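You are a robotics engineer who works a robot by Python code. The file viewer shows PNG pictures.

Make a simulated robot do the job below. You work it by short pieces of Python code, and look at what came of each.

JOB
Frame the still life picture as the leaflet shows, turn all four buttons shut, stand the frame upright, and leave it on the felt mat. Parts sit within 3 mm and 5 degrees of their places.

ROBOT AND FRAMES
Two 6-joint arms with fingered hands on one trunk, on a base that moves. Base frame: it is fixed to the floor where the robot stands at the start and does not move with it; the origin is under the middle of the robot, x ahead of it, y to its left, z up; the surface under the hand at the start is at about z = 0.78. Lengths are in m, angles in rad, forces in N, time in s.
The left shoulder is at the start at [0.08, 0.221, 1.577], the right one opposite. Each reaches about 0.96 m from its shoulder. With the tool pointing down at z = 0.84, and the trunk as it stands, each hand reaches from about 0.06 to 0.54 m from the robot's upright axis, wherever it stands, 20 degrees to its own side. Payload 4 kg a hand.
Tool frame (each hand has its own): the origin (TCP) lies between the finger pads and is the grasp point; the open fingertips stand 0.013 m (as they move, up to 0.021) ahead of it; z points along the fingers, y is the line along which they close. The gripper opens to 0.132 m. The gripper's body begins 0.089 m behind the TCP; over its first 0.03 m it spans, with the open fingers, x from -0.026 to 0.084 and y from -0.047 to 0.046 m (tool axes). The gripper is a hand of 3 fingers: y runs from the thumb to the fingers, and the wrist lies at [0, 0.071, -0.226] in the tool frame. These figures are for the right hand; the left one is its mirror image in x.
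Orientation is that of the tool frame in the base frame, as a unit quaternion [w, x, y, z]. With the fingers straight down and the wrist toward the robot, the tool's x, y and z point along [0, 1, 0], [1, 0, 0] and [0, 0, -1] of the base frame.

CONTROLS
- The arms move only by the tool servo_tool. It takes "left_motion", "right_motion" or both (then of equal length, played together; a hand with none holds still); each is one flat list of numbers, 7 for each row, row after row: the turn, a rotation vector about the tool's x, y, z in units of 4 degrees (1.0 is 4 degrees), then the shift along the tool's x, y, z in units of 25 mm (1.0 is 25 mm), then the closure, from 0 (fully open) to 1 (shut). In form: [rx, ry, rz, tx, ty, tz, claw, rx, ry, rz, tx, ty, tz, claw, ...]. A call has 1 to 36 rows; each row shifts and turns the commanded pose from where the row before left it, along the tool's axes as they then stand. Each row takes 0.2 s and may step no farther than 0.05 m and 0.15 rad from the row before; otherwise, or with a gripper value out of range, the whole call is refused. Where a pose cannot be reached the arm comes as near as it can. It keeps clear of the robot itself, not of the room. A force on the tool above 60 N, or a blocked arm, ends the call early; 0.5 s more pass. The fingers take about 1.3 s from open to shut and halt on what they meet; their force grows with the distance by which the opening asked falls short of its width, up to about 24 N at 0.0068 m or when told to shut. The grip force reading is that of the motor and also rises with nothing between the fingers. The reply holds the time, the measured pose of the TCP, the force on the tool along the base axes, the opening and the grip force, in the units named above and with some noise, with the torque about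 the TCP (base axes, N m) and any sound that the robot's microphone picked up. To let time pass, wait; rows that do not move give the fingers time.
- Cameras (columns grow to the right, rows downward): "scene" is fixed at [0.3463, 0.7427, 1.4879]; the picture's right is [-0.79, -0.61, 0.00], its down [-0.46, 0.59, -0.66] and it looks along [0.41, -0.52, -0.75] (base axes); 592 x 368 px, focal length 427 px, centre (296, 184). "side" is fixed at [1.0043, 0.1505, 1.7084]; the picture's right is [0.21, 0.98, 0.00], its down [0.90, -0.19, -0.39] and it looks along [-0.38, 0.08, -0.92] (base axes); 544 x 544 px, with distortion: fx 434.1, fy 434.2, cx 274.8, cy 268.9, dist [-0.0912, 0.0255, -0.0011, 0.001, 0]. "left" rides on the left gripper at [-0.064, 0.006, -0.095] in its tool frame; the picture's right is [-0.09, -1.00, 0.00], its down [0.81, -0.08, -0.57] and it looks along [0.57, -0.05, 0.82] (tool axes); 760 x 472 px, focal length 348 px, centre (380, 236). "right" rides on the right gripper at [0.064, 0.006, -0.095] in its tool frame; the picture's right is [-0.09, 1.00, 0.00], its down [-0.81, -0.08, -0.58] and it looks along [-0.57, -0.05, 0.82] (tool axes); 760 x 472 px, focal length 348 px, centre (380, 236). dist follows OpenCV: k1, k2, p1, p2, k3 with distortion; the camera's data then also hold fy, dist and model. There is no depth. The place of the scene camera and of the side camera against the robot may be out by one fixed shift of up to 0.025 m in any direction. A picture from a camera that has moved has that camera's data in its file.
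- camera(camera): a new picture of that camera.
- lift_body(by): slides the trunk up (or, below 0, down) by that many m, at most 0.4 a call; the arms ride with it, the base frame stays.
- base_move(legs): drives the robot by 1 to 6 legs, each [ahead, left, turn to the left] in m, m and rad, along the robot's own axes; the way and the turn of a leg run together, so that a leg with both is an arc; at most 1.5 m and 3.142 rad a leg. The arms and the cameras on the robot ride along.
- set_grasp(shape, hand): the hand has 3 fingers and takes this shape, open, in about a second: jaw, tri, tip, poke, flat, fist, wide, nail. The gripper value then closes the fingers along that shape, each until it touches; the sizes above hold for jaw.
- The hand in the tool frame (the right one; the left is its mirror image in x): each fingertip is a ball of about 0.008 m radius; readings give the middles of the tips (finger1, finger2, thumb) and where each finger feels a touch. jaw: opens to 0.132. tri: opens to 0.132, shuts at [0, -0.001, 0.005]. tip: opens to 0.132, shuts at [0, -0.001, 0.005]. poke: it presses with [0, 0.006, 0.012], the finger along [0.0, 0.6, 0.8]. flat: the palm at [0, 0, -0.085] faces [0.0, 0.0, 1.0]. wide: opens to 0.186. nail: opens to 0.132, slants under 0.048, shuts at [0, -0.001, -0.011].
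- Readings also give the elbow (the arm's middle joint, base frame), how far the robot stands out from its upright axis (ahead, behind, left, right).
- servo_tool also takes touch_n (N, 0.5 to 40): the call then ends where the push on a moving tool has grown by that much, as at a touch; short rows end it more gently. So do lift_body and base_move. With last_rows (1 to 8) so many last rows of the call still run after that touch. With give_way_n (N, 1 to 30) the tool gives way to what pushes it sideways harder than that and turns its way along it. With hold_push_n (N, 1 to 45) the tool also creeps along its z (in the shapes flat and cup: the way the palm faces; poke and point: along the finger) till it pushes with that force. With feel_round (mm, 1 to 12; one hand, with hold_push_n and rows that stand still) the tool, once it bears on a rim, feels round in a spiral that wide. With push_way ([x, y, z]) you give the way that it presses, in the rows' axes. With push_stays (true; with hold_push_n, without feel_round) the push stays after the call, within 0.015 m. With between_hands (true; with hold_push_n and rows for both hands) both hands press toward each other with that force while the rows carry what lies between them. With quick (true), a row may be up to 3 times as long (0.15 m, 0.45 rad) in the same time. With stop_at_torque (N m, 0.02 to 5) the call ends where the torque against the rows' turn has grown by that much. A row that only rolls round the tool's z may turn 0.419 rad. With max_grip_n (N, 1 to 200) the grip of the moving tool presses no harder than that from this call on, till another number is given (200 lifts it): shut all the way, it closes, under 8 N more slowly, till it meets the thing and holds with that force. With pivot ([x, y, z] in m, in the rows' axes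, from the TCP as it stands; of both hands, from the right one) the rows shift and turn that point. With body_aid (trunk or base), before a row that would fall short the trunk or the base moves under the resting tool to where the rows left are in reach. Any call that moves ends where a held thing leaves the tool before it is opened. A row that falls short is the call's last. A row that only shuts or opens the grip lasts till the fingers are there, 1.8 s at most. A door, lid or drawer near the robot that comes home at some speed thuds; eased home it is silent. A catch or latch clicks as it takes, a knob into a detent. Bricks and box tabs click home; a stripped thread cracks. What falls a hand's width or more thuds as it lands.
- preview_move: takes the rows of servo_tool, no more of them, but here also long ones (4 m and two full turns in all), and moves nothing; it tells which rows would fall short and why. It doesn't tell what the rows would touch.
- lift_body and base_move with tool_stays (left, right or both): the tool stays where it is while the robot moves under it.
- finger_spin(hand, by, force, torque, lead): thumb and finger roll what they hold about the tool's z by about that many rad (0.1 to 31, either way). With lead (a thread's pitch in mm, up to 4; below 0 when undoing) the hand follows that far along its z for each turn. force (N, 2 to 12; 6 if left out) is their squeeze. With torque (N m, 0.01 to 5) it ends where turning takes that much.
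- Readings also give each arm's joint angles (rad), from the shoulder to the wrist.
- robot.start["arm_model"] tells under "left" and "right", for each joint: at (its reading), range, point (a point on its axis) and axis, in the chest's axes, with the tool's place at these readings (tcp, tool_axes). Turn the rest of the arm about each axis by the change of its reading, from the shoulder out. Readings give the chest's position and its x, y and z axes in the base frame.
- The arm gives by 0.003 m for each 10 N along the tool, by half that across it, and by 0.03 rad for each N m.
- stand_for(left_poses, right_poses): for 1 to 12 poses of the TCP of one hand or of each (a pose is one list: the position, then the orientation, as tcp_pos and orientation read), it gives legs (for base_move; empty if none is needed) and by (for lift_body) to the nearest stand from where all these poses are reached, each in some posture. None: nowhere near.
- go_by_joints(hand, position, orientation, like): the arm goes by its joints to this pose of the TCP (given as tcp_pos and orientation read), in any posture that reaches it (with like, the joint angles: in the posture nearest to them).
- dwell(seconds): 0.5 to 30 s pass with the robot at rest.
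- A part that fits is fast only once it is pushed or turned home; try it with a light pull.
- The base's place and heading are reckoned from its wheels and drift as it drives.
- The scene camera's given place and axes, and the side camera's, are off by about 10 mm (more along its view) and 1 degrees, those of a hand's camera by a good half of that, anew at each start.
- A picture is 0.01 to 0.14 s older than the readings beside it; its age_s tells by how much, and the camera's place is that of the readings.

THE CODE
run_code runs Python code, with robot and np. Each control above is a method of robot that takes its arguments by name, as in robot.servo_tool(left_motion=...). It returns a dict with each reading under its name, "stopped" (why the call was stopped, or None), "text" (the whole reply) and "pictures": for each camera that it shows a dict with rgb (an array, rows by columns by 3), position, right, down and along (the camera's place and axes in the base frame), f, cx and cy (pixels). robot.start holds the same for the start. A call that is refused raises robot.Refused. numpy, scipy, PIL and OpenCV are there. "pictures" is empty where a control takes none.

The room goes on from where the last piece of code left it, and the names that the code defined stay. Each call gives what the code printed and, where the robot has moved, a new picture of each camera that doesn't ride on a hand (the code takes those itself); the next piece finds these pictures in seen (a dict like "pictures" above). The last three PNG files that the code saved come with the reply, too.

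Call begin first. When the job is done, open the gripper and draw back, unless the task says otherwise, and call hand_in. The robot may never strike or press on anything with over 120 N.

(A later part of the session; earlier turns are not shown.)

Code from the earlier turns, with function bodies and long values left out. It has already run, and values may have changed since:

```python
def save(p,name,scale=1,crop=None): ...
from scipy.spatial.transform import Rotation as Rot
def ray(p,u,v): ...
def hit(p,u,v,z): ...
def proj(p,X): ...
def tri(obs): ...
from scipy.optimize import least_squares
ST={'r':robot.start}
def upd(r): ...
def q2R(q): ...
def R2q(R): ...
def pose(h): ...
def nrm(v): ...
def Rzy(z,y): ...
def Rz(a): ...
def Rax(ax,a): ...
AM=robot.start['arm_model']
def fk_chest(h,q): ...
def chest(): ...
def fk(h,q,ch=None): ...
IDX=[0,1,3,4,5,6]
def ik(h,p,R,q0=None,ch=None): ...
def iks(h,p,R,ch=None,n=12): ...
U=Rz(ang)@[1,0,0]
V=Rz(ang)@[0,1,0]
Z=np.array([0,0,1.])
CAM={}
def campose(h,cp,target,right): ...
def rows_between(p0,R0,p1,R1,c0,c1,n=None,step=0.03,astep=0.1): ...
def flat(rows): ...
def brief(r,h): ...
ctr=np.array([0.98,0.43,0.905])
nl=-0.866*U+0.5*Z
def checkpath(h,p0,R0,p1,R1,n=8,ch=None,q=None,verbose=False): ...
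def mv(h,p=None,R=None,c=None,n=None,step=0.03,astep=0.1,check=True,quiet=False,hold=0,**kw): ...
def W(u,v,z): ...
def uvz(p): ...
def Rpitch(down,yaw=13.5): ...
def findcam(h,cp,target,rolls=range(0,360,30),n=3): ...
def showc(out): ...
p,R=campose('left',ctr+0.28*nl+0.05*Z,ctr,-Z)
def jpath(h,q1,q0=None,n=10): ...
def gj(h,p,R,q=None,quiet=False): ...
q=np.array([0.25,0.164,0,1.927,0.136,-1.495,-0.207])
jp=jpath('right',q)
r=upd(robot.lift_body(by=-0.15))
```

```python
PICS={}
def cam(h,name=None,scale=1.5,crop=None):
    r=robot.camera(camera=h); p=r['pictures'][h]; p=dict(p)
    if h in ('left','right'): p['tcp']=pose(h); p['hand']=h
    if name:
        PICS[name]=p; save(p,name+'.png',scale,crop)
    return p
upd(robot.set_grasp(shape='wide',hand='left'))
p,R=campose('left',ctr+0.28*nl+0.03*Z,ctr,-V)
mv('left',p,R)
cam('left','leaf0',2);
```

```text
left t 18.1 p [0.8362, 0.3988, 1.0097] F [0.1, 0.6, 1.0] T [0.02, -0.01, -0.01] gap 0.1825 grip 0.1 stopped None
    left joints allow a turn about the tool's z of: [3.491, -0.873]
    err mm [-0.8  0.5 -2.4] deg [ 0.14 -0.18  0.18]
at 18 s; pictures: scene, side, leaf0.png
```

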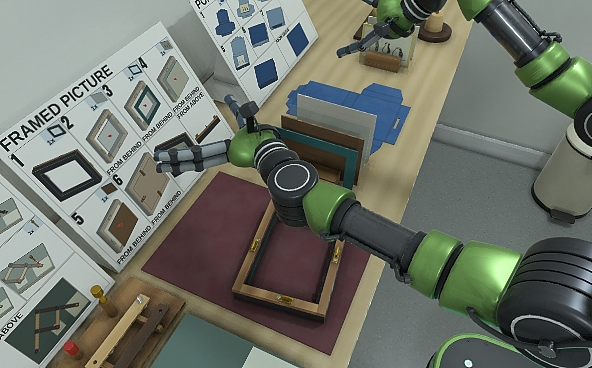

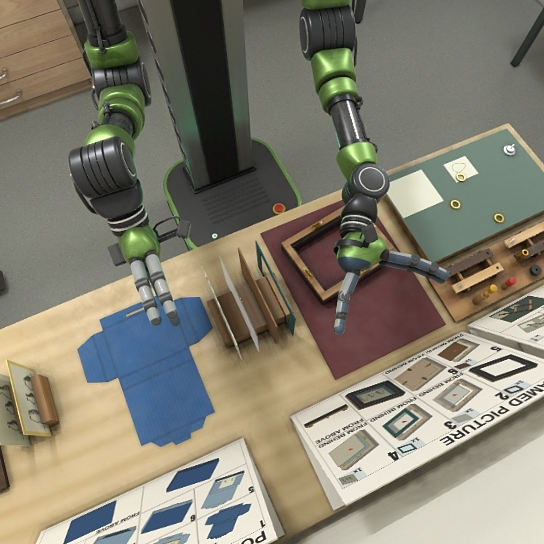

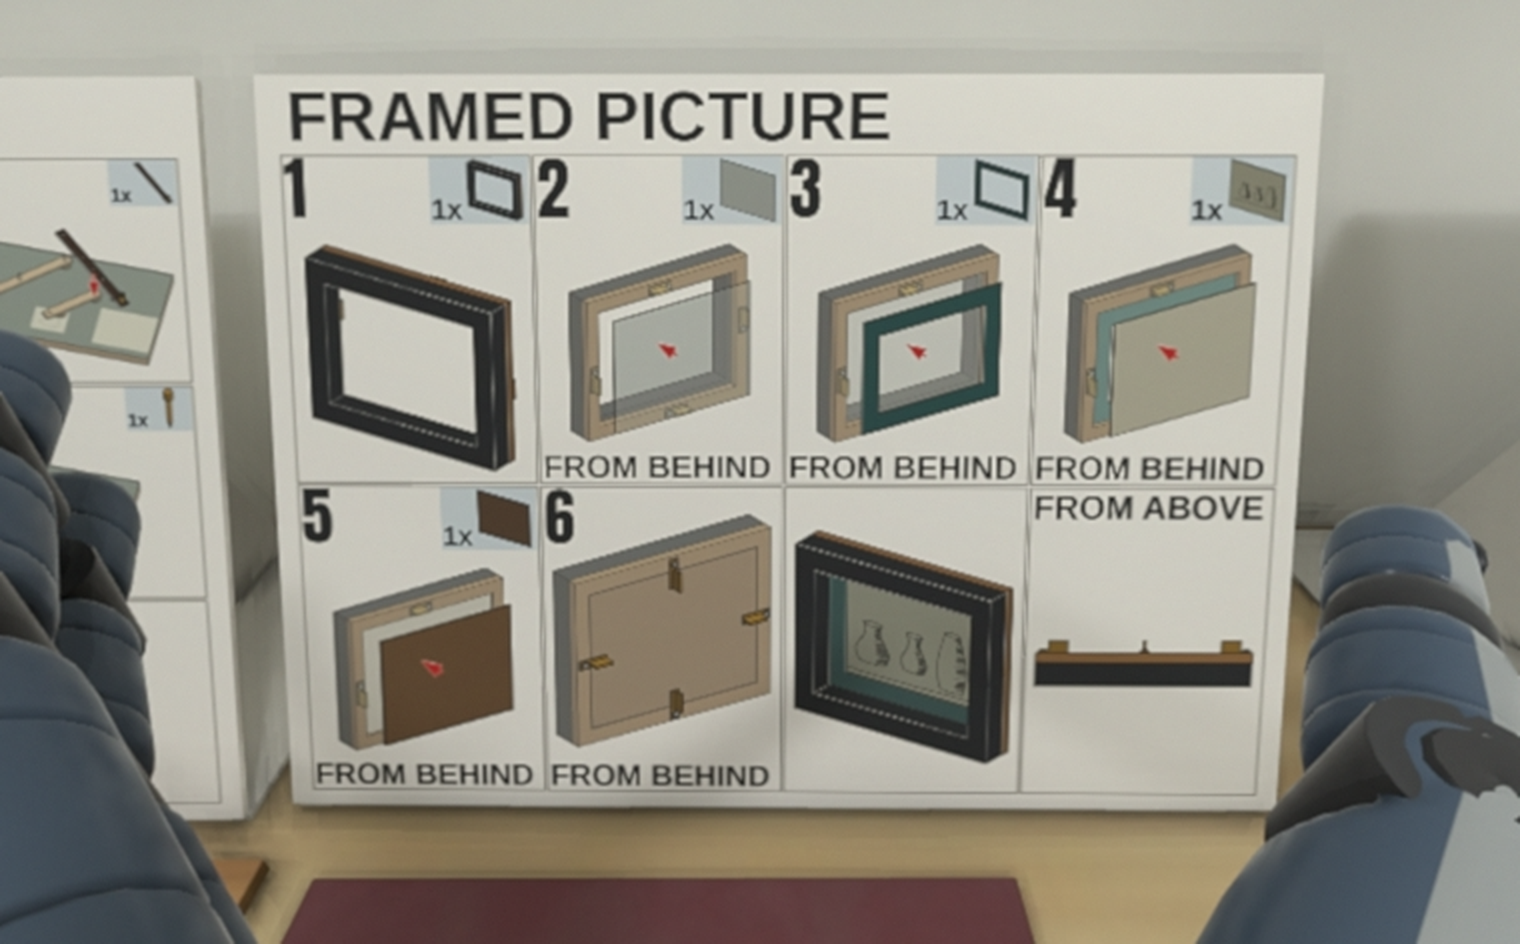

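```python
c2=ctr-0.06*V-0.02*Z-0.01*U
p,R=campose('left',c2+0.19*nl+0.02*Z,c2,-V)
print(uvz(p))
mv('left',p,R)
cam('left','leaf1',2);
```

```text
[0.97489818 0.13188823 0.9371987 ]
Traceback (most recent call last):
  File "code12", line 5, in <module>
    mv('left',p,R)
    ~~^^^^^^^^^^^^
  File "code6", line 15, in mv
    if w>0.004: raise Exception(f'path not feasible {w:.3f} {mx:.2f} {q.round(2)}')
                ^^^^^^^^^^^^^^^^^^^^^^^^^^^^^^^^^^^^^^^^^^^^^^^^^^^^^^^^^^^^^^^^^^^
Exception: path not feasible 0.046 0.30 [-0.32  0.83  0.    0.21  2.28 -0.52 -0.88]
at 18 s; pictures: none, as the robot has not moved
```

```python
save(PICS['leaf0'],'a.png',4,(270,240,640,400))
FC=W(0.691,0.245,0.805)
showc(findcam('left',FC+0.24*Z,FC,n=2))
print()
RK=W(0.737,-0.08,0.86)
showc(findcam('right',RK-0.22*V+0.12*Z-0.05*U,RK,n=2))
```

```text
0 [0.695 0.248 0.93 ] z [ 0.58  0.   -0.82] y [0.08 1.   0.06] [-0.19  0.08  0.    1.79  0.62 -1.29  1.44] 0.72 1.68
0 [0.695 0.248 0.93 ] z [ 0.58  0.   -0.82] y [0.08 1.   0.06] [-0.19  0.08  0.    1.79 -2.52  1.29 -1.71] 0.34 4.21
30 [0.695 0.245 0.93 ] z [ 0.5  -0.29 -0.82] y [0.56 0.82 0.06] [-0.06  0.2   0.    1.64  0.85 -1.69  0.95] 0.31 1.25
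30 [0.695 0.245 0.93 ] z [ 0.5  -0.29 -0.82] y [0.56 0.82 0.06] [-0.06  0.2   0.    1.64 -2.29  1.69 -2.19] 0.31 3.98
210 [0.687 0.245 0.93 ] z [-0.5   0.29 -0.82] y [-0.56 -0.82  0.06] [-0.44  0.91  0.    0.47  2.39  1.76  1.15] 0.24 2.21
240 [0.687 0.247 0.93 ] z [-0.29  0.5  -0.82] y [-0.9  -0.43  0.06] [-0.51  0.62  0.    1.    2.3   1.61  0.67] 0.4 2.05
270 [0.688 0.249 0.93 ] z [-0.    0.58 -0.82] y [-1.    0.08  0.06] [-0.55  0.39  0.    1.37  2.4   1.35  0.23] 0.47 1.79
300 [0.691 0.249 0.93 ] z [ 0.29  0.5  -0.82] y [-0.82  0.56  0.06] [-0.5   0.2   0.    1.64  2.71  1.11 -0.31] 0.15 1.55

90 [ 0.712 -0.202  0.926] z [ 0.72  0.58 -0.38] y [-0.04 -0.52 -0.85] [ 0.72  0.37  0.    0.91  1.8  -1.71  0.93] 0.3 1.66
90 [ 0.712 -0.202  0.926] z [ 0.72  0.58 -0.38] y [-0.04 -0.52 -0.85] [ 0.72  0.37  0.    0.91 -1.34  1.71 -2.21] 0.3 3.21
120 [ 0.711 -0.203  0.925] z [ 0.62  0.46 -0.64] y [-0.53 -0.36 -0.77] [ 0.67  0.21  0.    1.33  1.59 -1.29  1.55] 0.72 1.76
120 [ 0.711 -0.203  0.925] z [ 0.62  0.46 -0.64] y [-0.53 -0.36 -0.77] [ 0.67  0.21  0.    1.33 -1.56  1.29 -1.59] 0.72 2.79
150 [ 0.71  -0.203  0.924] z [ 0.39  0.41 -0.82] y [-0.87 -0.12 -0.47] [ 0.59  0.21  0.    1.5  -2.03  1.11 -0.88] 0.83 2.61
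180 [ 0.709 -0.202  0.924] z [ 0.1   0.44 -0.89] y [-0.99  0.14 -0.04] [ 0.51  0.34  0.    1.46 -2.5   1.22 -0.24] 0.36 2.72
210 [ 0.708 -0.202  0.925] z [-0.17  0.54 -0.82] y [-0.84  0.35  0.41] [ 0.46  0.53  0.    1.2   0.36 -1.43 -2.95] 0.05 2.74
210 [ 0.708 -0.202  0.925] z [-0.17  0.54 -0.82] y [-0.84  0.35  0.41] [ 0.46  0.53  0.    1.2  -2.78  1.44  0.19] 0.08 2.94
240 [ 0.707 -0.201  0.926] z [-0.35  0.68 -0.64] y [-0.47  0.46  0.75] [ 0.45  0.83  0.    0.63  0.22 -1.53 -2.65] 0.35 2.45
at 18 s; pictures: a.png
```

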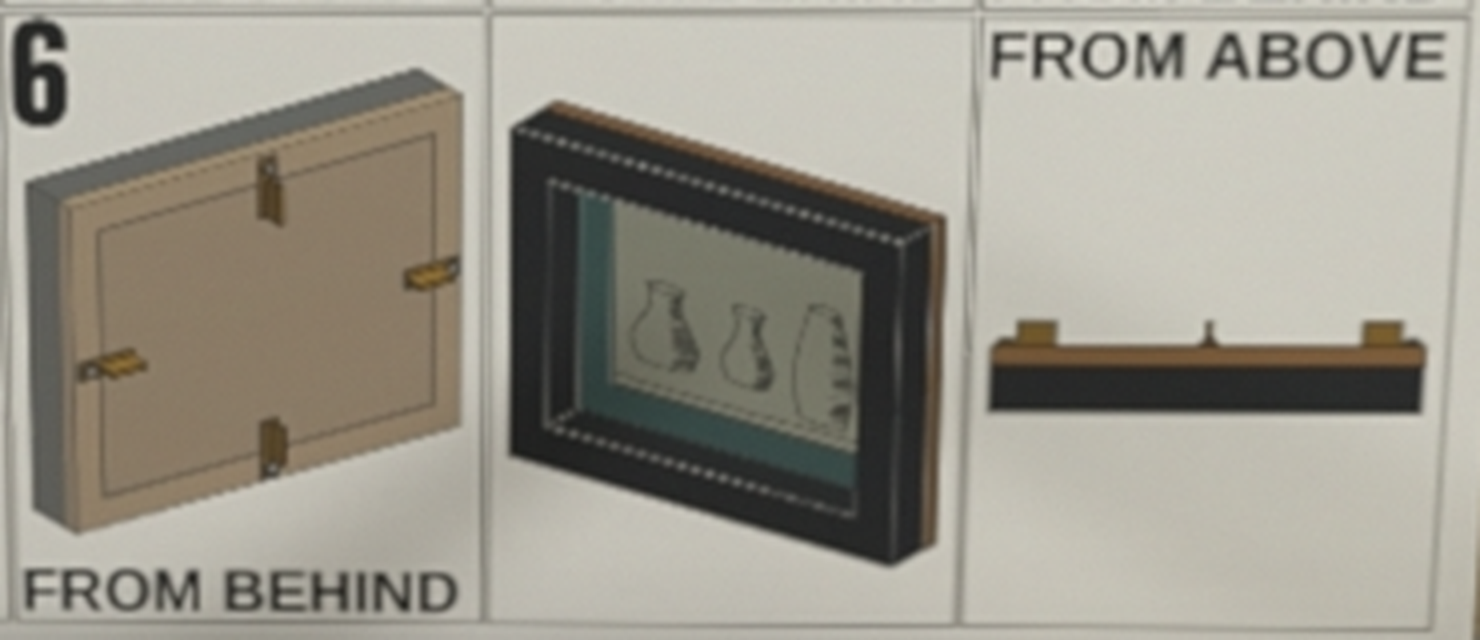

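```python
p,R=campose('left',FC+0.25*Z,FC,-V)
mv('left',p+0.06*Z,R)
cam('left','fr0',1.5)
mv('left',p-0.03*Z,R)
cam('left','fr1',2);
```

```text
left t 20.7 p [0.6192, 0.4029, 1.0] F [-0.5, 0.0, 0.3] T [0.0, -0.02, -0.01] gap 0.1825 grip 0.0 stopped None
    left joints allow a turn about the tool's z of: [0.873, -1.222]
    err mm [ 1.6  0.  -0.2] deg [ 0.25  0.12 -0.34]
left t 21.9 p [0.618, 0.4029, 0.9124] F [-0.4, 0.4, -0.9] T [0.02, -0.02, -0.01] gap 0.1825 grip 0.1 stopped None
    left joints allow a turn about the tool's z of: [4.887, -1.047]
    err mm [0.4 0.  2.2] deg [-0.13  0.08  0.14]
at 22 s; pictures: scene, side, fr0.png, fr1.png
```

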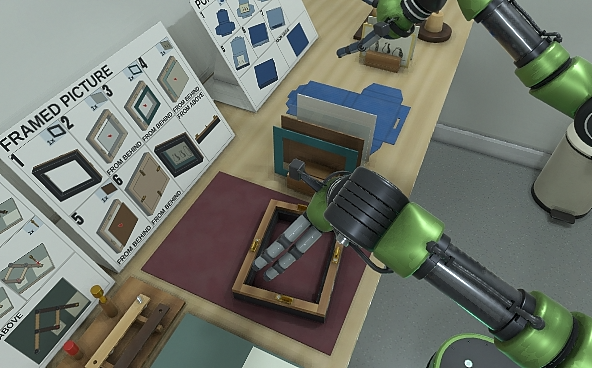

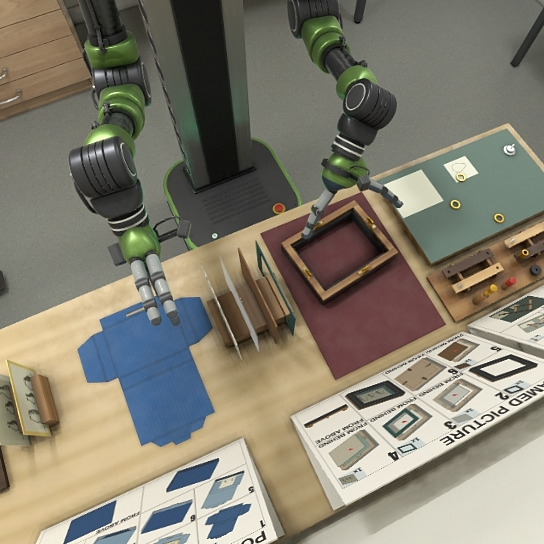

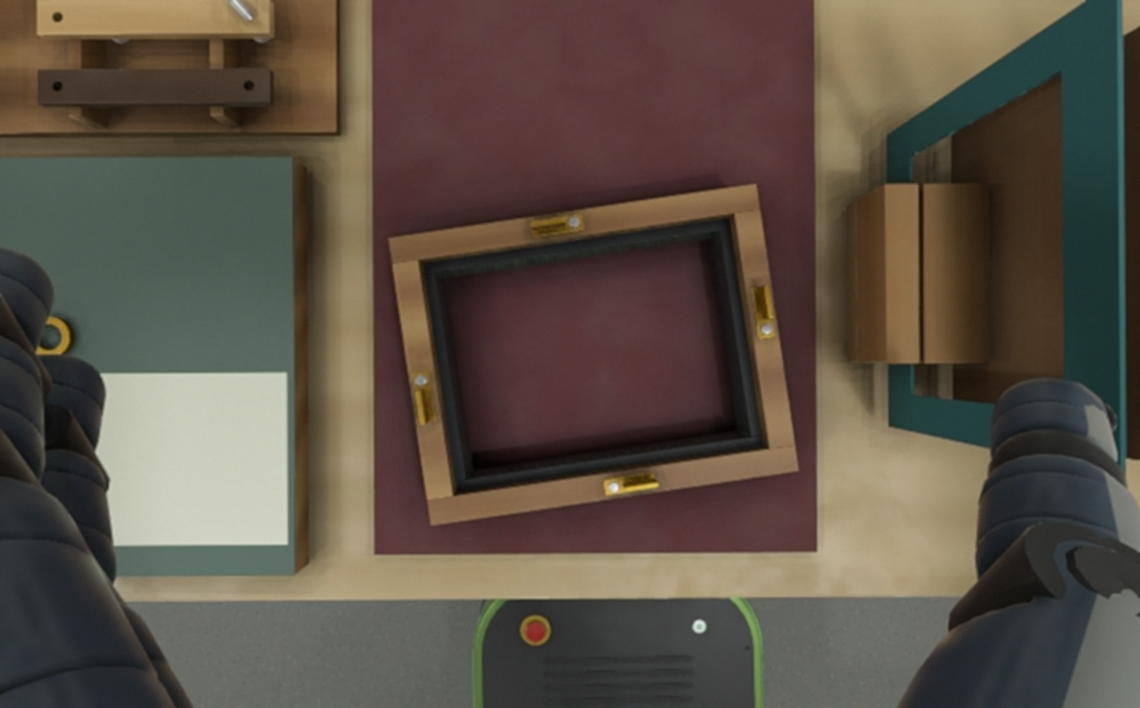

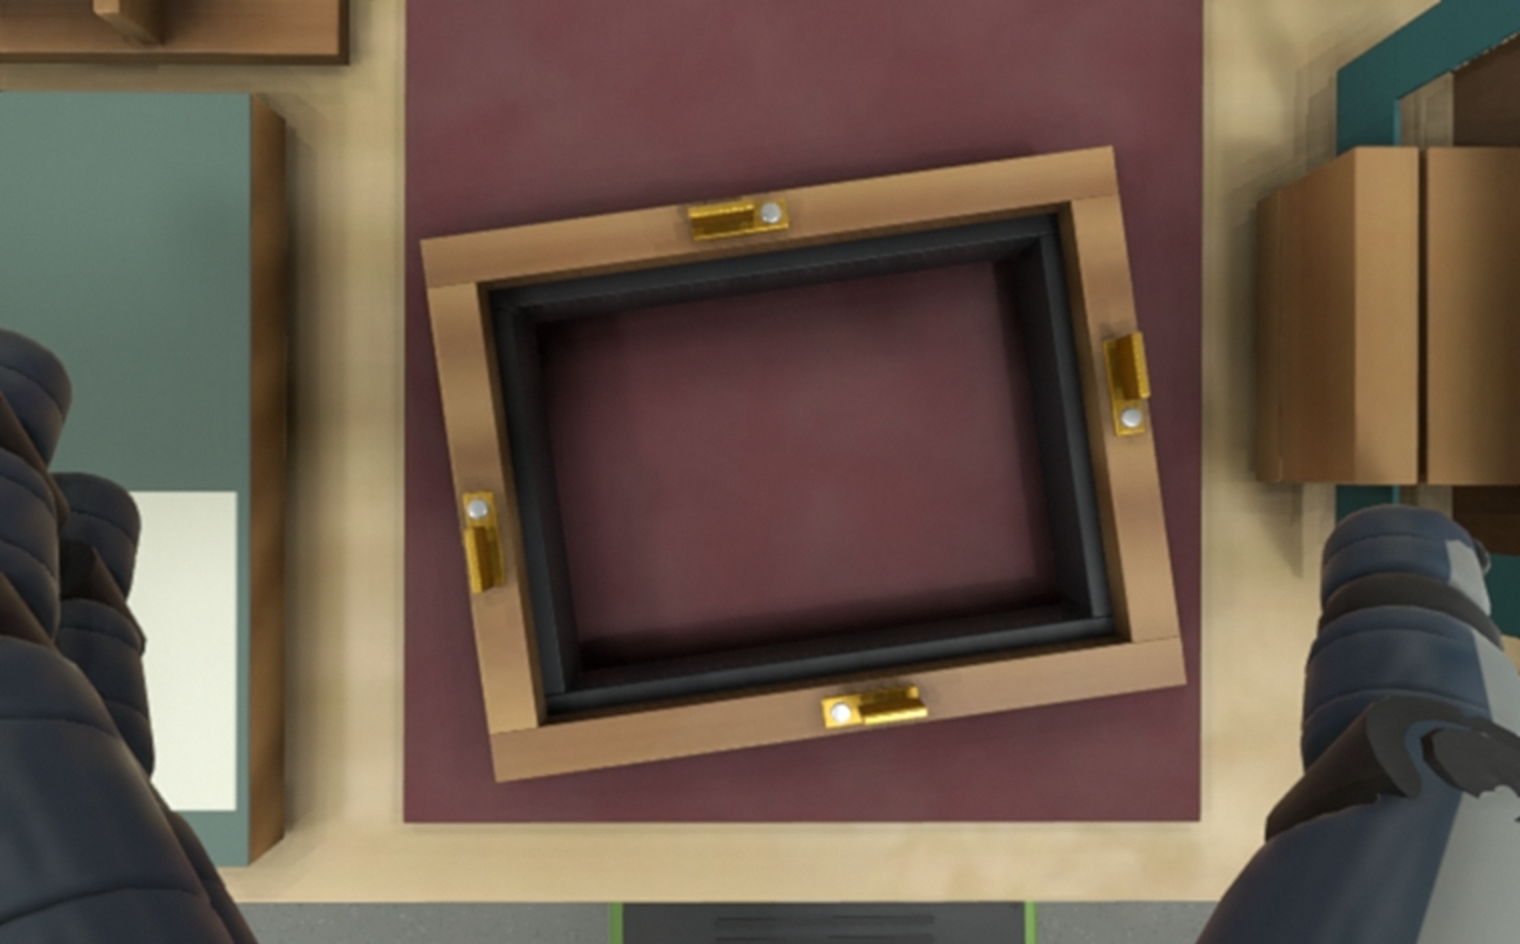

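```python
FC=W(0.680,0.225,0.81)
views=[(FC+0.27*Z+0.08*V,Rz(-25)@-V),(FC+0.25*Z-0.12*U+0.05*V,Rz(-10)@-V),(FC+0.27*Z-0.08*V-0.03*U,Rz(25)@-V),(FC+0.27*Z+0.06*U,Rz(20)@-V),(FC+0.27*Z-0.03*U,Rz(50)@-V)]
q=None;p0,R0=pose('left')
for cp,rt in views:
    p,R=campose('left',cp,FC,rt)
    w,mx,q=checkpath('left',p0,R0,p,R,q=q); p0,R0=p,R
    print(uvz(p).round(3),round(w,4),round(mx,2),q.round(2))
```

```text
[0.684 0.273 0.97 ] 0.0 0.09 [ 0.1   0.16  0.    1.69  1.16 -1.72  0.97]
[0.613 0.257 0.96 ] 0.0 0.1 [-0.06 -0.3   0.    2.01  1.07 -1.08  0.71]
[0.664 0.181 0.972] 0.0 0.25 [-0.66  0.12  0.    1.8  -0.29 -1.15  2.24]
[0.718 0.229 0.967] 0.0 0.09 [-0.31  0.29  0.    1.71  0.34 -1.39  1.99]
[0.663 0.229 0.966] 0.0 0.11 [-0.57  0.07  0.    1.86 -0.39 -1.06  2.7 ]
at 22 s; pictures: none, as the robot has not moved
```

```python
mv('left',pose('left')[0]+0.06*Z,quiet=True)
ims=[]
for i,(cp,rt) in enumerate(views):
    p,R=campose('left',cp,FC,rt)
    mv('left',p,R,hold=2)
    PICS[f'fv{i}']=cam('left'); ims.append(PICS[f'fv{i}']['rgb'])
ims.append(PICS['fr0']['rgb'])
save(np.vstack([np.hstack(ims[0:2]),np.hstack(ims[2:4]),np.hstack(ims[4:6])]),'a.png')
```

```text
left t 24.9 p [0.6009, 0.4283, 0.9737] F [0.1, 0.6, 0.9] T [-0.01, -0.01, -0.02] gap 0.1825 grip 0.0 stopped None
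    left joints allow a turn about the tool's z of: [0.698, -1.92] | left_mean force: [-0.23, 0.1, 0.34]
    err mm [-0.8  3.   3.9] deg [-0.02 -0.07 -0.06]
left t 26.6 p [0.5363, 0.3902, 0.9583] F [0.5, 0.5, 1.4] T [0.02, -0.03, 0.02] gap 0.1825 grip 0.1 stopped None
    left joints allow a turn about the tool's z of: [4.538, -1.222] | left_mean force: [-0.07, -0.31, 0.38]
    err mm [ 0.5 -2.3 -1.3] deg [0.27 0.13 0.04]
left t 29.2 p [0.6034, 0.3303, 0.9719] F [-0.2, -0.9, -0.1] T [-0.01, 0.0, 0.0] gap 0.1825 grip 0.0 stopped None
    left joints allow a turn about the tool's z of: [1.396, -0.524] | left_mean force: [-0.45, 0.2, 0.09]
    err mm [-0.1 -0.9  0. ] deg [-0.26  0.32 -0.04]
left t 30.8 p [0.6432, 0.3904, 0.9682] F [0.5, 0.4, -0.1] T [-0.01, 0.02, 0.03] gap 0.1825 grip 0.1 stopped None
    left joints allow a turn about the tool's z of: [1.047, -0.873] | left_mean force: [-0.21, -0.06, -0.29]
    err mm [-1.2  0.6  0.8] deg [-0.25 -0.27 -0.  ]
left t 32.8 p [0.593, 0.3766, 0.9641] F [-0.5, 0.5, 0.4] T [-0.01, -0.03, 0.04] gap 0.1825 grip 0.2 stopped None
    left joints allow a turn about the tool's z of: [1.571, -0.175] | left_mean force: [0.3, -0.18, -0.04]
    err mm [ 1.8 -1.2 -1.9] deg [0.22 0.1  0.33]
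at 33 s; pictures: scene, side, a.png
```

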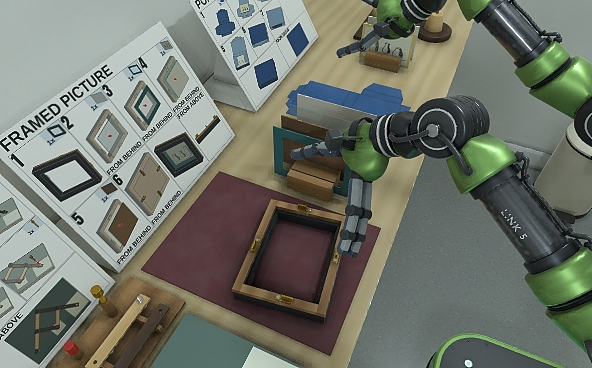

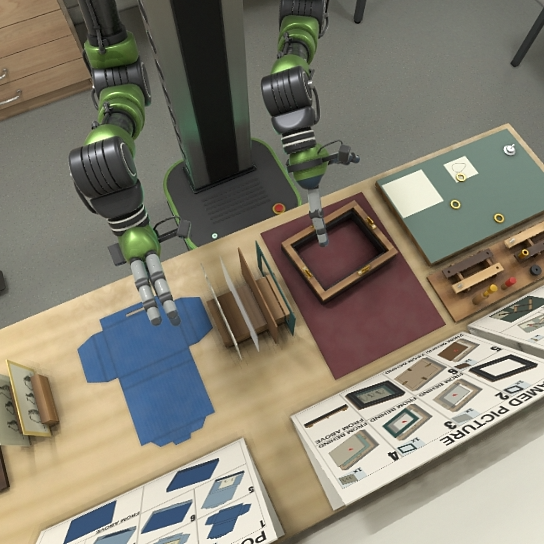

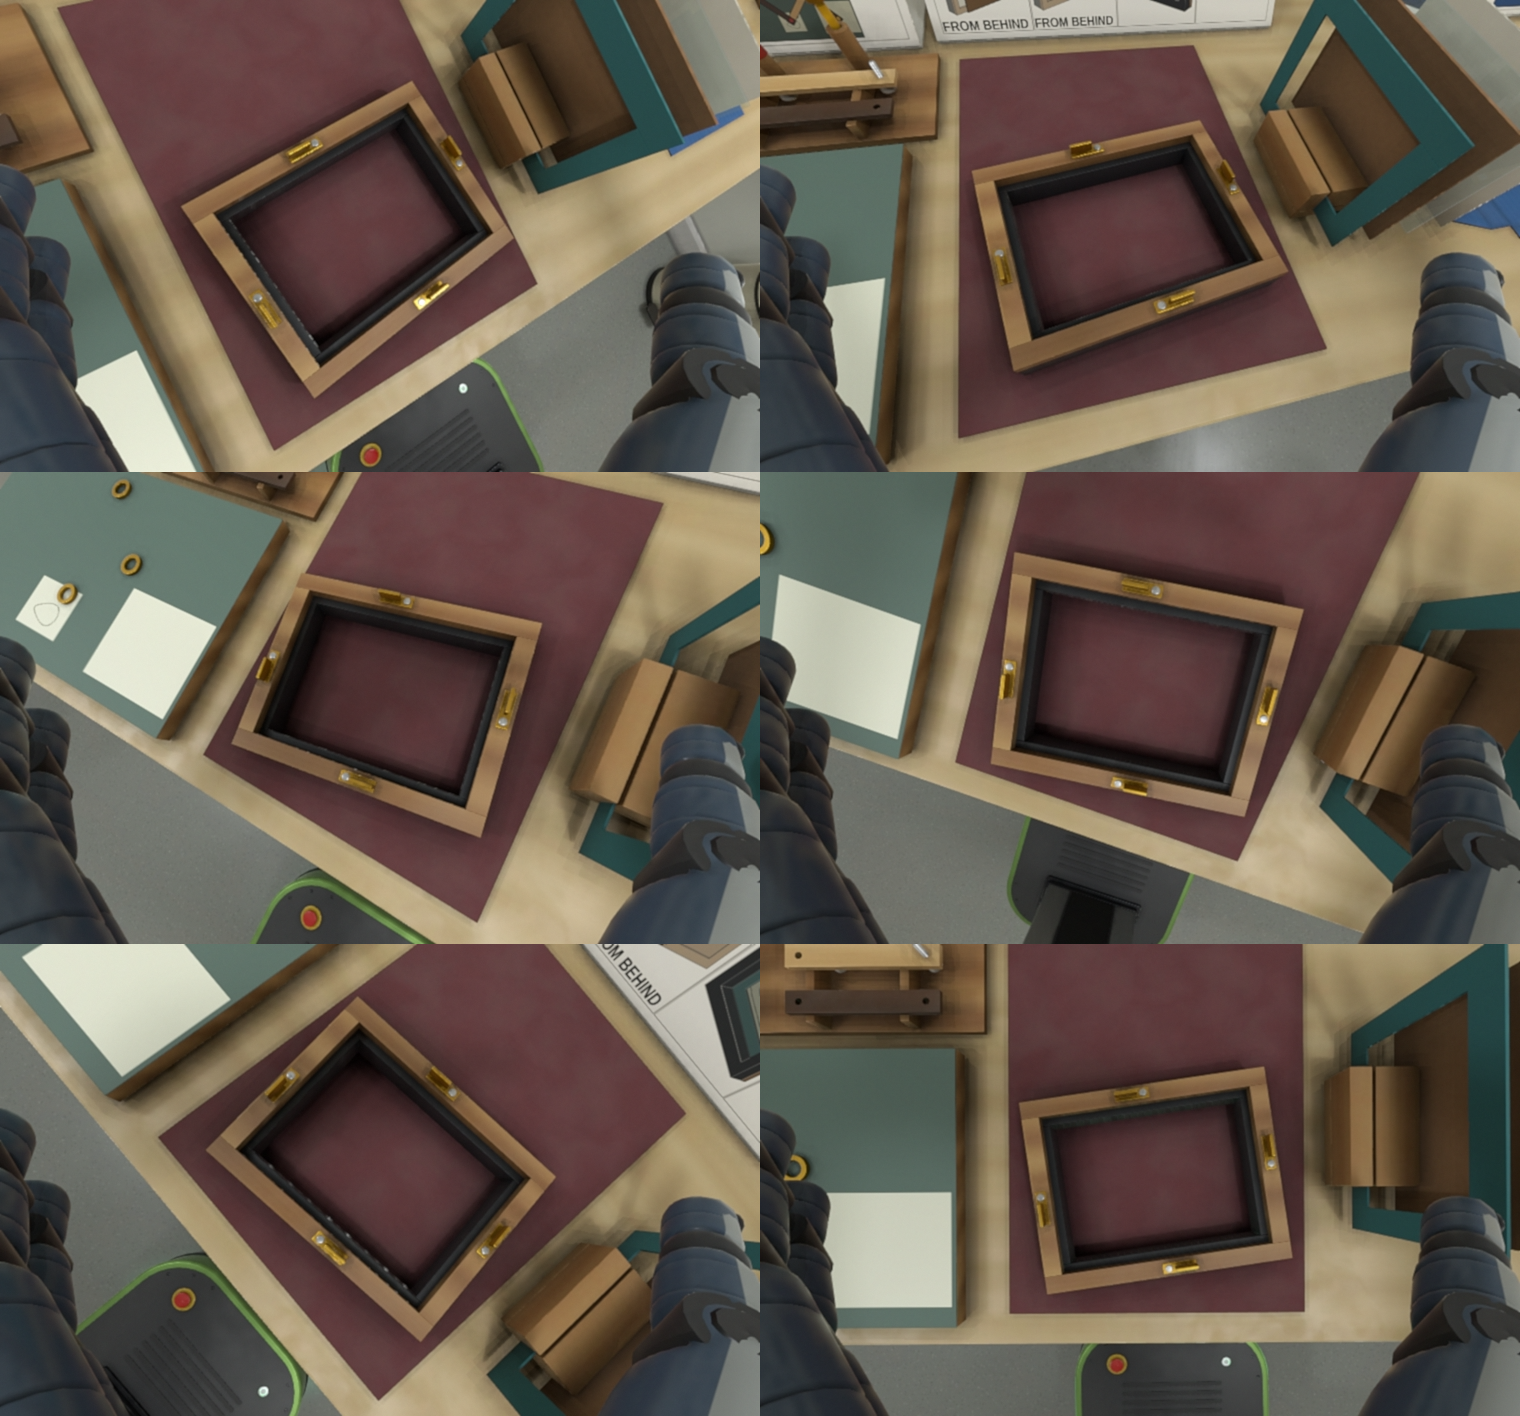

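```python
obs={
'fv0':dict(FL=(182,207),FR=(412,81),NR=(514,238),NL=(314,397),mNL=(274,450),mNR=(537,284),mFL=(59,8)),
'fv1':dict(FL=(212,171),FR=(440,121),NR=(528,271),NL=(255,371),mNL=(199,437),mNR=(566,348),mFL=(200,59),mFR=(434,46)),
'fv2':dict(FL=(301,101),FR=(542,152),NR=(481,365),NL=(232,270),mNL=(204,281),mNR=(477,449),mFR=(663,32)),
'fv3':dict(FL=(255,81),FR=(543,137),NR=(484,344),NL=(232,291),mNL=(196,290),mNR=(478,388)),
'fv4':dict(FL=(357,53),FR=(555,233),NR=(421,396),NL=(206,206),mNL=(159,193),mNR=(379,456),mFR=(686,169)),
'fr0':dict(FL=(259,159),FR=(504,123),NR=(532,313),NL=(287,350),mNL=(250,369),mNR=(545,367)),
'fr1':dict(FL=(210,120),FR=(556.5,73),NR=(593,341.5),NL=(248,391),mNL=(202,411),mNR=(600,411)),
'leaf0':dict(mFL=(156,439.5),mFR=(508,439.5))}
def corr(p,x):
    C=np.stack([p['right'],p['down'],p['along']],1); C=Rot.from_matrix(C).as_matrix()
    C2=C@Rot.from_rotvec(x[3:6]).as_matrix(); q=dict(p)
    q['position']=np.array(p['position'])+C@x[:3]; q['right'],q['down'],q['along']=C2.T
    if len(x)>6: q['f']=p['f']*(1+x[6])
    return q
names=sorted({k for o in obs.values() for k in o})
X0=np.array([tri([(PICS[v],*o[k]) for v,o in obs.items() if k in o])[0] for k in names])
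def res(x):
    X=x[6:].reshape(-1,3); out=[]
    for v,o in obs.items():
        p=corr(PICS[v],x[:6])
        for k,uv in o.items(): out+=list(proj(p,X[names.index(k)])[0]-uv)
    return np.r_[out,x[:3]/0.006*0.7,x[3:6]/0.012*0.7]
x0=np.r_[np.zeros(6),X0.ravel()]
print('rms0',np.sqrt(np.mean(res(x0)[:-6]**2)))
s=least_squares(res,x0); print('rms',np.sqrt(np.mean(s.fun[:-6]**2)),s.x[:3]*1000,np.degrees(s.x[3:6]))
cov=np.linalg.inv(s.jac.T@s.jac)*0.7**2; print(np.sqrt(np.diag(cov))[:9].round(4))
XX=dict(zip(names,s.x[6:].reshape(-1,3)))
for k in names: print(k,uvz(XX[k]).round(4))
for a,b in (('FL','FR'),('NL','NR'),('FL','NL'),('FR','NR')): print(a,b,np.linalg.norm(XX[a]-XX[b]).round(4))
MC={'left':s.x[:6].copy(),'right':np.zeros(6)}
print(s.fun[:-6].round(1))
```

```text
rms0 1.5036937456088262
rms 1.0059832129927648 [ 1.47805404 -0.60223084  1.49992499] [0.21645315 0.19194855 0.12195056]
[0.0006 0.0006 0.0005 0.0018 0.0017 0.0014 0.0004 0.0005 0.0009]
FL [0.7616 0.347  0.8182]
FR [0.7911 0.1391 0.8163]
NL [0.5999 0.3245 0.8168]
NR [0.6294 0.1166 0.8159]
mFL [0.9474 0.3679 0.7859]
mFR [0.9504 0.0889 0.7804]
mNL [0.571  0.3695 0.7829]
mNR [0.5707 0.0907 0.7815]
FL FR 0.21
NL NR 0.2099
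FL NL 0.1632
FR NR 0.1632
[-1.4 -0.9 -0.5  0.1 -1.1 -0.8 -0.7  0.7 -1.   0.3 -0.2 -0.8 -1.2 -0.2
  1.7  0.   1.2  0.2  1.1  0.4  0.1 -0.6  0.7 -0.5  1.3  0.3  1.6  0.2
  0.9  0.5 -1.8  0.2 -1.9  0.1 -2.3  0.4 -1.7  2.  -2.1  1.9 -1.5  1.1
 -1.  -0.1  1.8 -0.1  2.8  0.4  2.7 -0.4  1.7 -0.   1.9 -0.2  1.8  0.1
  0.3 -0.9  0.4 -0.3 -0.6  0.1  0.6 -1.   0.4 -0.9 -0.4 -1.5  0.5  0.1
 -0.4 -0.1 -0.9 -0.4 -0.8 -0.6 -0.1 -0.8 -0.7 -0.3 -1.4 -0.6 -0.2  1.6
 -0.6  0.5  0.4  0.1  0.1  0.2  0.1  0.2  0.6 -0.3  0.1  0.6  0.1 -0.4]
at 33 s; pictures: none, as the robot has not moved
```

```python
mv('left',W(0.68,0.40,1.05),Rpitch(35))
upd(robot.set_grasp(shape='wide',hand='right'))
RK=W(0.737,-0.06,0.86)
o=findcam('right',RK-0.22*V+0.17*Z-0.10*U,RK,n=2); showc(o)
```

```text
left t 37.8 p [0.5682, 0.5511, 1.0516] F [-0.4, -0.1, 0.3] T [0.0, -0.02, -0.02] gap 0.1825 grip 0.0 stopped None
    left joints allow a turn about the tool's z of: [2.793, -2.967]
    err mm [0.4 3.4 1.6] deg [-0.02 -0.14 -0.42]
60 [ 0.678 -0.195  0.965] z [ 0.8   0.55 -0.24] y [ 0.3  -0.7  -0.64] [ 0.76  0.28  0.    1.11  1.76 -1.91  0.61] 0.1 1.62
60 [ 0.678 -0.195  0.965] z [ 0.8   0.55 -0.24] y [ 0.3  -0.7  -0.64] [ 0.76  0.28  0.    1.11 -1.39  1.91 -2.53] 0.1 3.41
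90 [ 0.678 -0.196  0.964] z [ 0.8   0.37 -0.47] y [-0.19 -0.59 -0.78] [ 0.73  0.08  0.    1.49  1.71 -1.46  1.14] 0.55 1.58
90 [ 0.678 -0.196  0.964] z [ 0.8   0.37 -0.47] y [-0.19 -0.59 -0.78] [ 0.73  0.08  0.    1.49 -1.43  1.46 -2.01] 0.55 2.96
120 [ 0.677 -0.196  0.963] z [ 0.66  0.25 -0.71] y [-0.63 -0.33 -0.71] [ 0.65  0.    0.    1.75  1.37 -1.09  1.76] 0.82 1.97
120 [ 0.677 -0.196  0.963] z [ 0.66  0.25 -0.71] y [-0.63 -0.33 -0.71] [ 0.65  0.    0.    1.75 -1.77  1.09 -1.38] 0.82 2.59
150 [ 0.676 -0.196  0.962] z [ 0.42  0.23 -0.88] y [-0.9   0.01 -0.43] [ 0.54  0.06  0.    1.86 -2.36  1.02 -0.57] 0.5 2.52
180 [ 0.675 -0.196  0.962] z [ 0.14  0.31 -0.94] y [-0.94  0.33 -0.03] [ 0.46  0.22  0.    1.78 -2.79  1.28  0.04] 0.07 2.93
210 [ 0.674 -0.195  0.963] z [-0.1   0.47 -0.88] y [-0.73  0.56  0.38] [ 0.43  0.41  0.    1.55  0.16 -1.59 -2.71] 0.29 2.51
240 [ 0.673 -0.194  0.964] z [-0.24  0.66 -0.71] y [-0.33  0.63  0.7 ] [ 0.45  0.6   0.    1.19  0.11 -1.81 -2.41] 0.2 2.21
270 [ 0.674 -0.193  0.965] z [-0.25  0.85 -0.47] y [0.15 0.51 0.84] [ 0.5   0.82  0.    0.68  0.16 -1.91 -2.13] 0.1 1.92
at 39 s; pictures: scene, side
```

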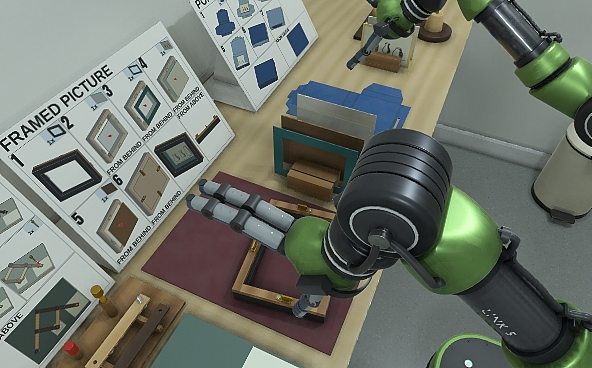

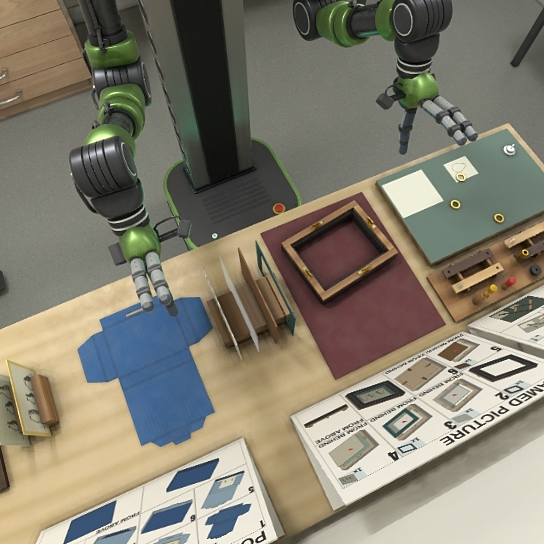

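```python
ro,p,R,q,_,_=o[4]
print(jpath('right',q).round(2))
gj('right',p+0.02*Z,R,q)
upd(robot.dwell(seconds=0.5))
cam('right','rk0',2);
```

```text
[[ 0.77 -0.15  1.07]
 [ 0.77 -0.17  1.06]
 [ 0.77 -0.19  1.05]
 [ 0.76 -0.2   1.03]
 [ 0.74 -0.22  1.01]
 [ 0.73 -0.22  1.  ]
 [ 0.72 -0.22  0.98]
 [ 0.7  -0.22  0.97]
 [ 0.69 -0.21  0.96]
 [ 0.68 -0.2   0.96]]
right t 41.6 p [0.7026, -0.0321, 0.9834] F [0.2, -0.2, 0.4] T [0.0, -0.01, 0.0] gap 0.1858 grip 0.1 stopped None
    err mm [-1.6  0.8  0.7] deg [ 0.09  0.19 -0.25] [0.651, -0.005, 0.0, 1.819, 1.344, -1.101, 1.831]
at 42 s; pictures: scene, side, rk0.png
```

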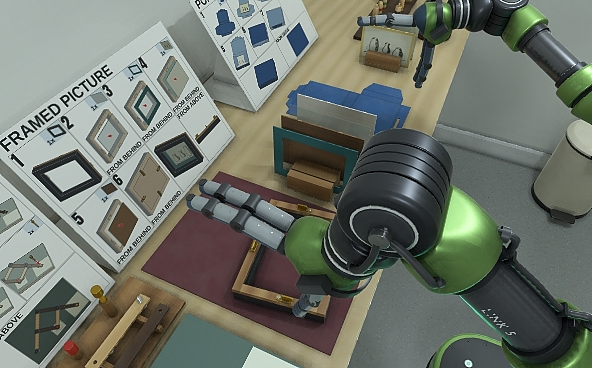

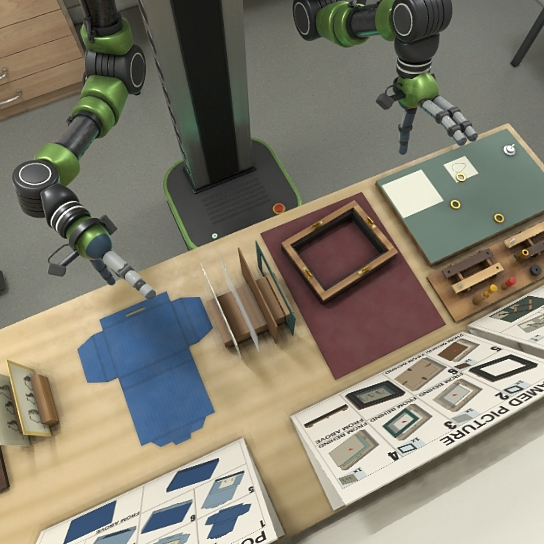

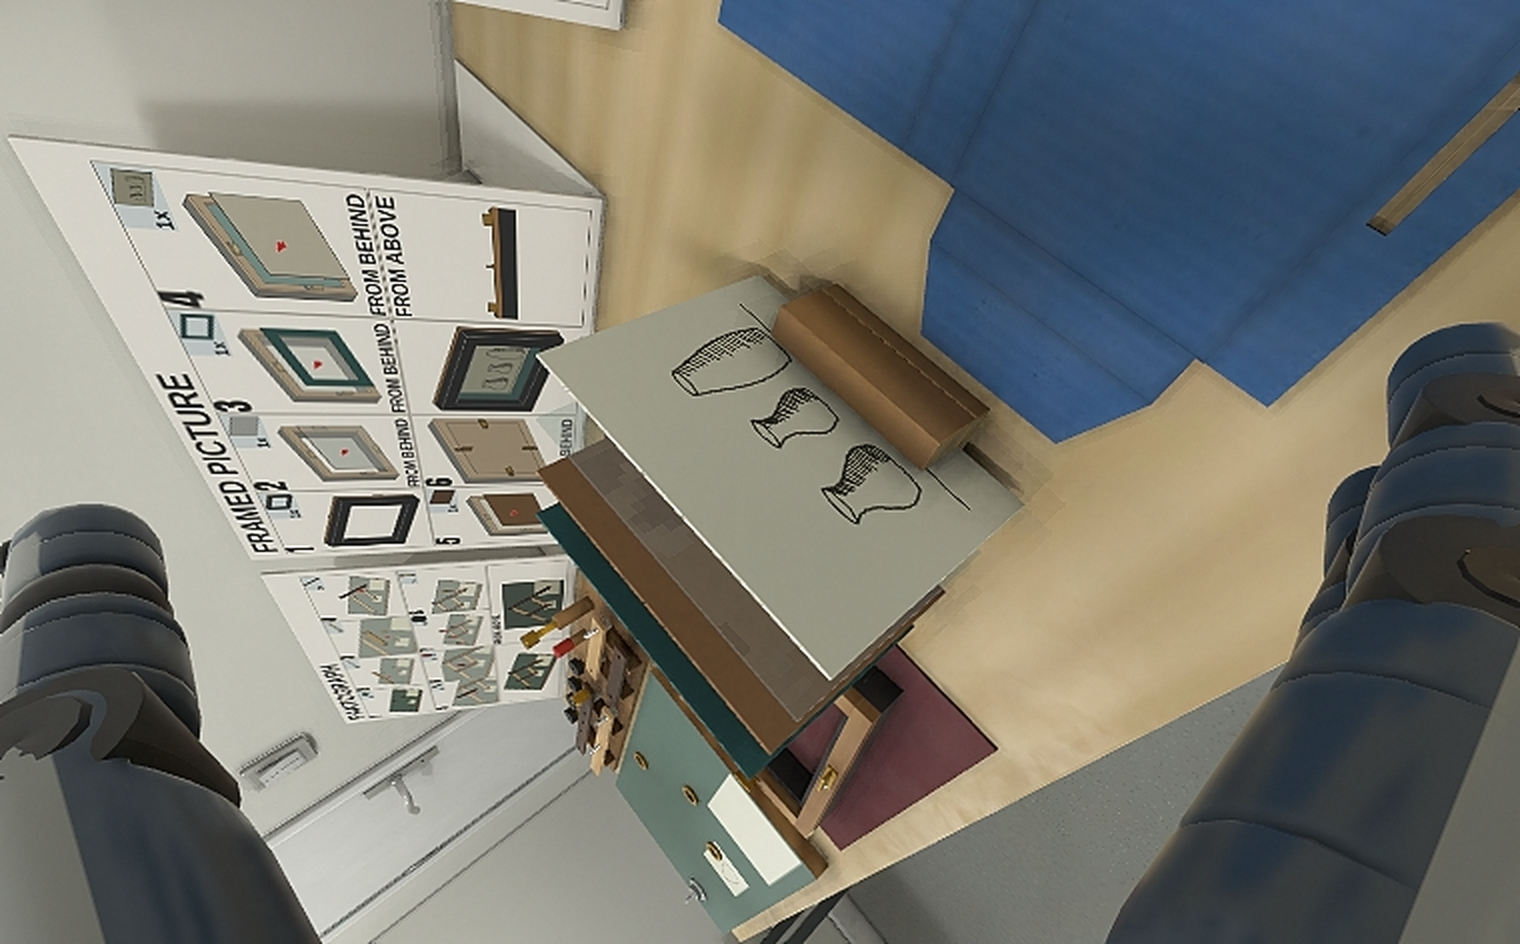

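```python
c0,C0=chest()
Rg=Rzy(-Z,V)
def seq(h,poses,ch,q0=None):
    res=[]
    starts=iks(h,*poses[0],ch=ch,n=6) if q0 is None else [q0]
    for q in starts:
        rg=np.array(AM[h]['range'])[IDX]; qs=[q]; ws=0; mj=0
        for (a,A),(b,B) in zip(poses[:-1],poses[1:]):
            w,mx,q=checkpath(h,a,A,b,B,n=6,ch=ch,q=q); ws=max(ws,w); mj=max(mj,mx); qs.append(q)
        res.append((ws,mj,np.array(qs)))
    return res
poses=[(W(0.725,-0.02,0.91),Rg),(W(0.725,-0.02,0.97),Rg),(W(0.725,-0.02,1.07),Rg),(W(0.66,0.2,1.02),Rpitch(45,21.5)),(W(0.635,0.18,0.85),Rpitch(15,21.5)),(W(0.635,0.18,0.87),Rpitch(40,21.5))]
for h in ('right','left'):
  for dz in (0,0.08,0.15):
    for ws,mj,qs in seq(h,poses,(c0+dz*Z,C0)):
        print(h,dz,round(ws,4),round(mj,2)); print(qs[:,IDX].round(2))
```

```text
right 0 0.1169 0.41
[[-0.17  0.51  1.23  2.43  1.82  1.6 ]
 [-0.17  0.53  1.37  2.4   1.94  1.49]
 [-0.18  0.59  1.55  2.31  2.01  1.29]
 [-0.51  0.23  1.92  2.86  2.01  3.  ]
 [-0.43 -0.15  1.67  2.86  0.96  3.  ]
 [-0.49  0.06  1.73  2.86  1.69  3.  ]]
right 0 0.0673 0.41
[[-0.17  0.51  1.23 -0.71 -1.82 -1.54]
 [-0.17  0.53  1.37 -0.75 -1.94 -1.66]
 [-0.18  0.59  1.55 -0.83 -2.01 -1.86]
 [-0.55  0.24  1.89 -0.05 -2.01  0.4 ]
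 [-0.65 -0.12  1.6  -0.35 -0.97  0.65]
 [-0.56  0.04  1.7  -0.07 -1.58  0.42]]
right 0.08 0.1219 0.38
[[-0.17  0.52  0.98  2.46  1.64  1.75]
 [-0.17  0.51  1.18  2.44  1.78  1.63]
 [-0.17  0.55  1.4   2.38  1.98  1.45]
 [-0.51  0.23  1.75  2.86  1.97  3.  ]
 [-0.39 -0.1   1.35  2.86  0.65  3.  ]
 [-0.47  0.05  1.5   2.86  1.43  3.  ]]
right 0.08 0.0314 0.38
[[-0.17  0.52  0.98 -0.69 -1.63 -1.39]
 [-0.17  0.51  1.18 -0.7  -1.78 -1.51]
 [-0.17  0.55  1.4  -0.76 -1.98 -1.69]
 [-0.55  0.2   1.74 -0.04 -1.86  0.41]
 [-0.65 -0.04  1.28 -0.44 -0.74  0.77]
 [-0.56  0.05  1.45 -0.07 -1.35  0.44]]
right 0.15 0.1262 0.35
[[-0.17  0.64  0.56  2.45  1.4   1.95]
 [-0.17  0.53  0.93  2.46  1.61  1.78]
 [-0.17  0.51  1.26  2.43  1.84  1.58]
 [-0.5   0.18  1.6   2.86  1.77  3.  ]
 [-0.34  0.03  0.93  2.86  0.31  3.  ]
 [-0.44  0.08  1.23  2.86  1.18  3.  ]]
right 0.15 0.0 0.35
[[-0.17  0.64  0.56 -0.7  -1.4  -1.2 ]
 [-0.17  0.53  0.93 -0.69 -1.61 -1.36]
 [-0.17  0.51  1.26 -0.72 -1.84 -1.56]
 [-0.55  0.17  1.57 -0.04 -1.66  0.41]
 [-0.65  0.09  0.88 -0.63 -0.51  1.  ]
 [-0.56  0.11  1.17 -0.08 -1.12  0.46]]
left 0 0.02 0.34
[[-0.56  0.9   0.53  0.66 -1.12  1.92]
 [-0.56  0.85  0.8   0.61 -1.3   2.06]
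 [-0.56  0.89  1.02  0.58 -1.51  2.21]
 [-0.51  0.21  1.93 -0.07 -2.01  0.61]
 [-0.74 -0.04  1.52 -0.51 -1.11  1.01]
 [-0.61  0.07  1.66 -0.11 -1.6   0.72]]
left 0 0.101 0.35
[[-0.56  0.9   0.53 -2.48  1.12 -1.22]
 [-0.56  0.85  0.8  -2.53  1.3  -1.08]
 [-0.56  0.89  1.01 -2.56  1.51 -0.94]
 [-0.35  0.2   1.96 -2.86  2.01 -2.54]
 [-0.36 -0.18  1.61 -2.86  0.79 -2.99]
 [-0.39  0.05  1.71 -2.86  1.62 -2.62]]
at 42 s; pictures: none, as the robot has not moved
```

```python
r=upd(robot.lift_body(by=0.13)); print(r['chest position'])
q=np.array([-0.17,0.51,0,1.26,-0.72,-1.84,-1.56])
p=W(0.70,-0.02,1.04); q,e=ik('right',p,Rg,q); print(q.round(2),e)
jp=jpath('right',q); print(jp.round(2))
assert jp[:,2].min()>1.0
gj('right',p,Rg,q)
upd(robot.dwell(seconds=0.5))
cam('right','rk1',2);
```

```text
[0.0574, 0.1873, 1.5525]
[-0.18  0.43  0.    1.36 -0.72 -1.86 -1.57] 1.4629216807962445e-08
[[ 0.67 -0.2   1.12]
 [ 0.7  -0.21  1.08]
 [ 0.72 -0.21  1.07]
 [ 0.75 -0.19  1.07]
 [ 0.78 -0.16  1.07]
 [ 0.79 -0.11  1.06]
 [ 0.78 -0.07  1.04]
 [ 0.76 -0.04  1.03]
 [ 0.73 -0.02  1.03]
 [ 0.7  -0.02  1.04]]
right t 48.6 p [0.6846, 0.1442, 1.0401] F [0.2, 0.3, -1.3] T [0.0, -0.01, 0.03] gap 0.1858 grip 0.1 stopped None
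    err mm [-0.7  0.2  0.1] deg [-0.11 -0.01  0.17] [-0.183, 0.417, 0.0, 1.389, -0.723, -1.873, -1.576]
at 49 s; pictures: scene, side, rk1.png
```

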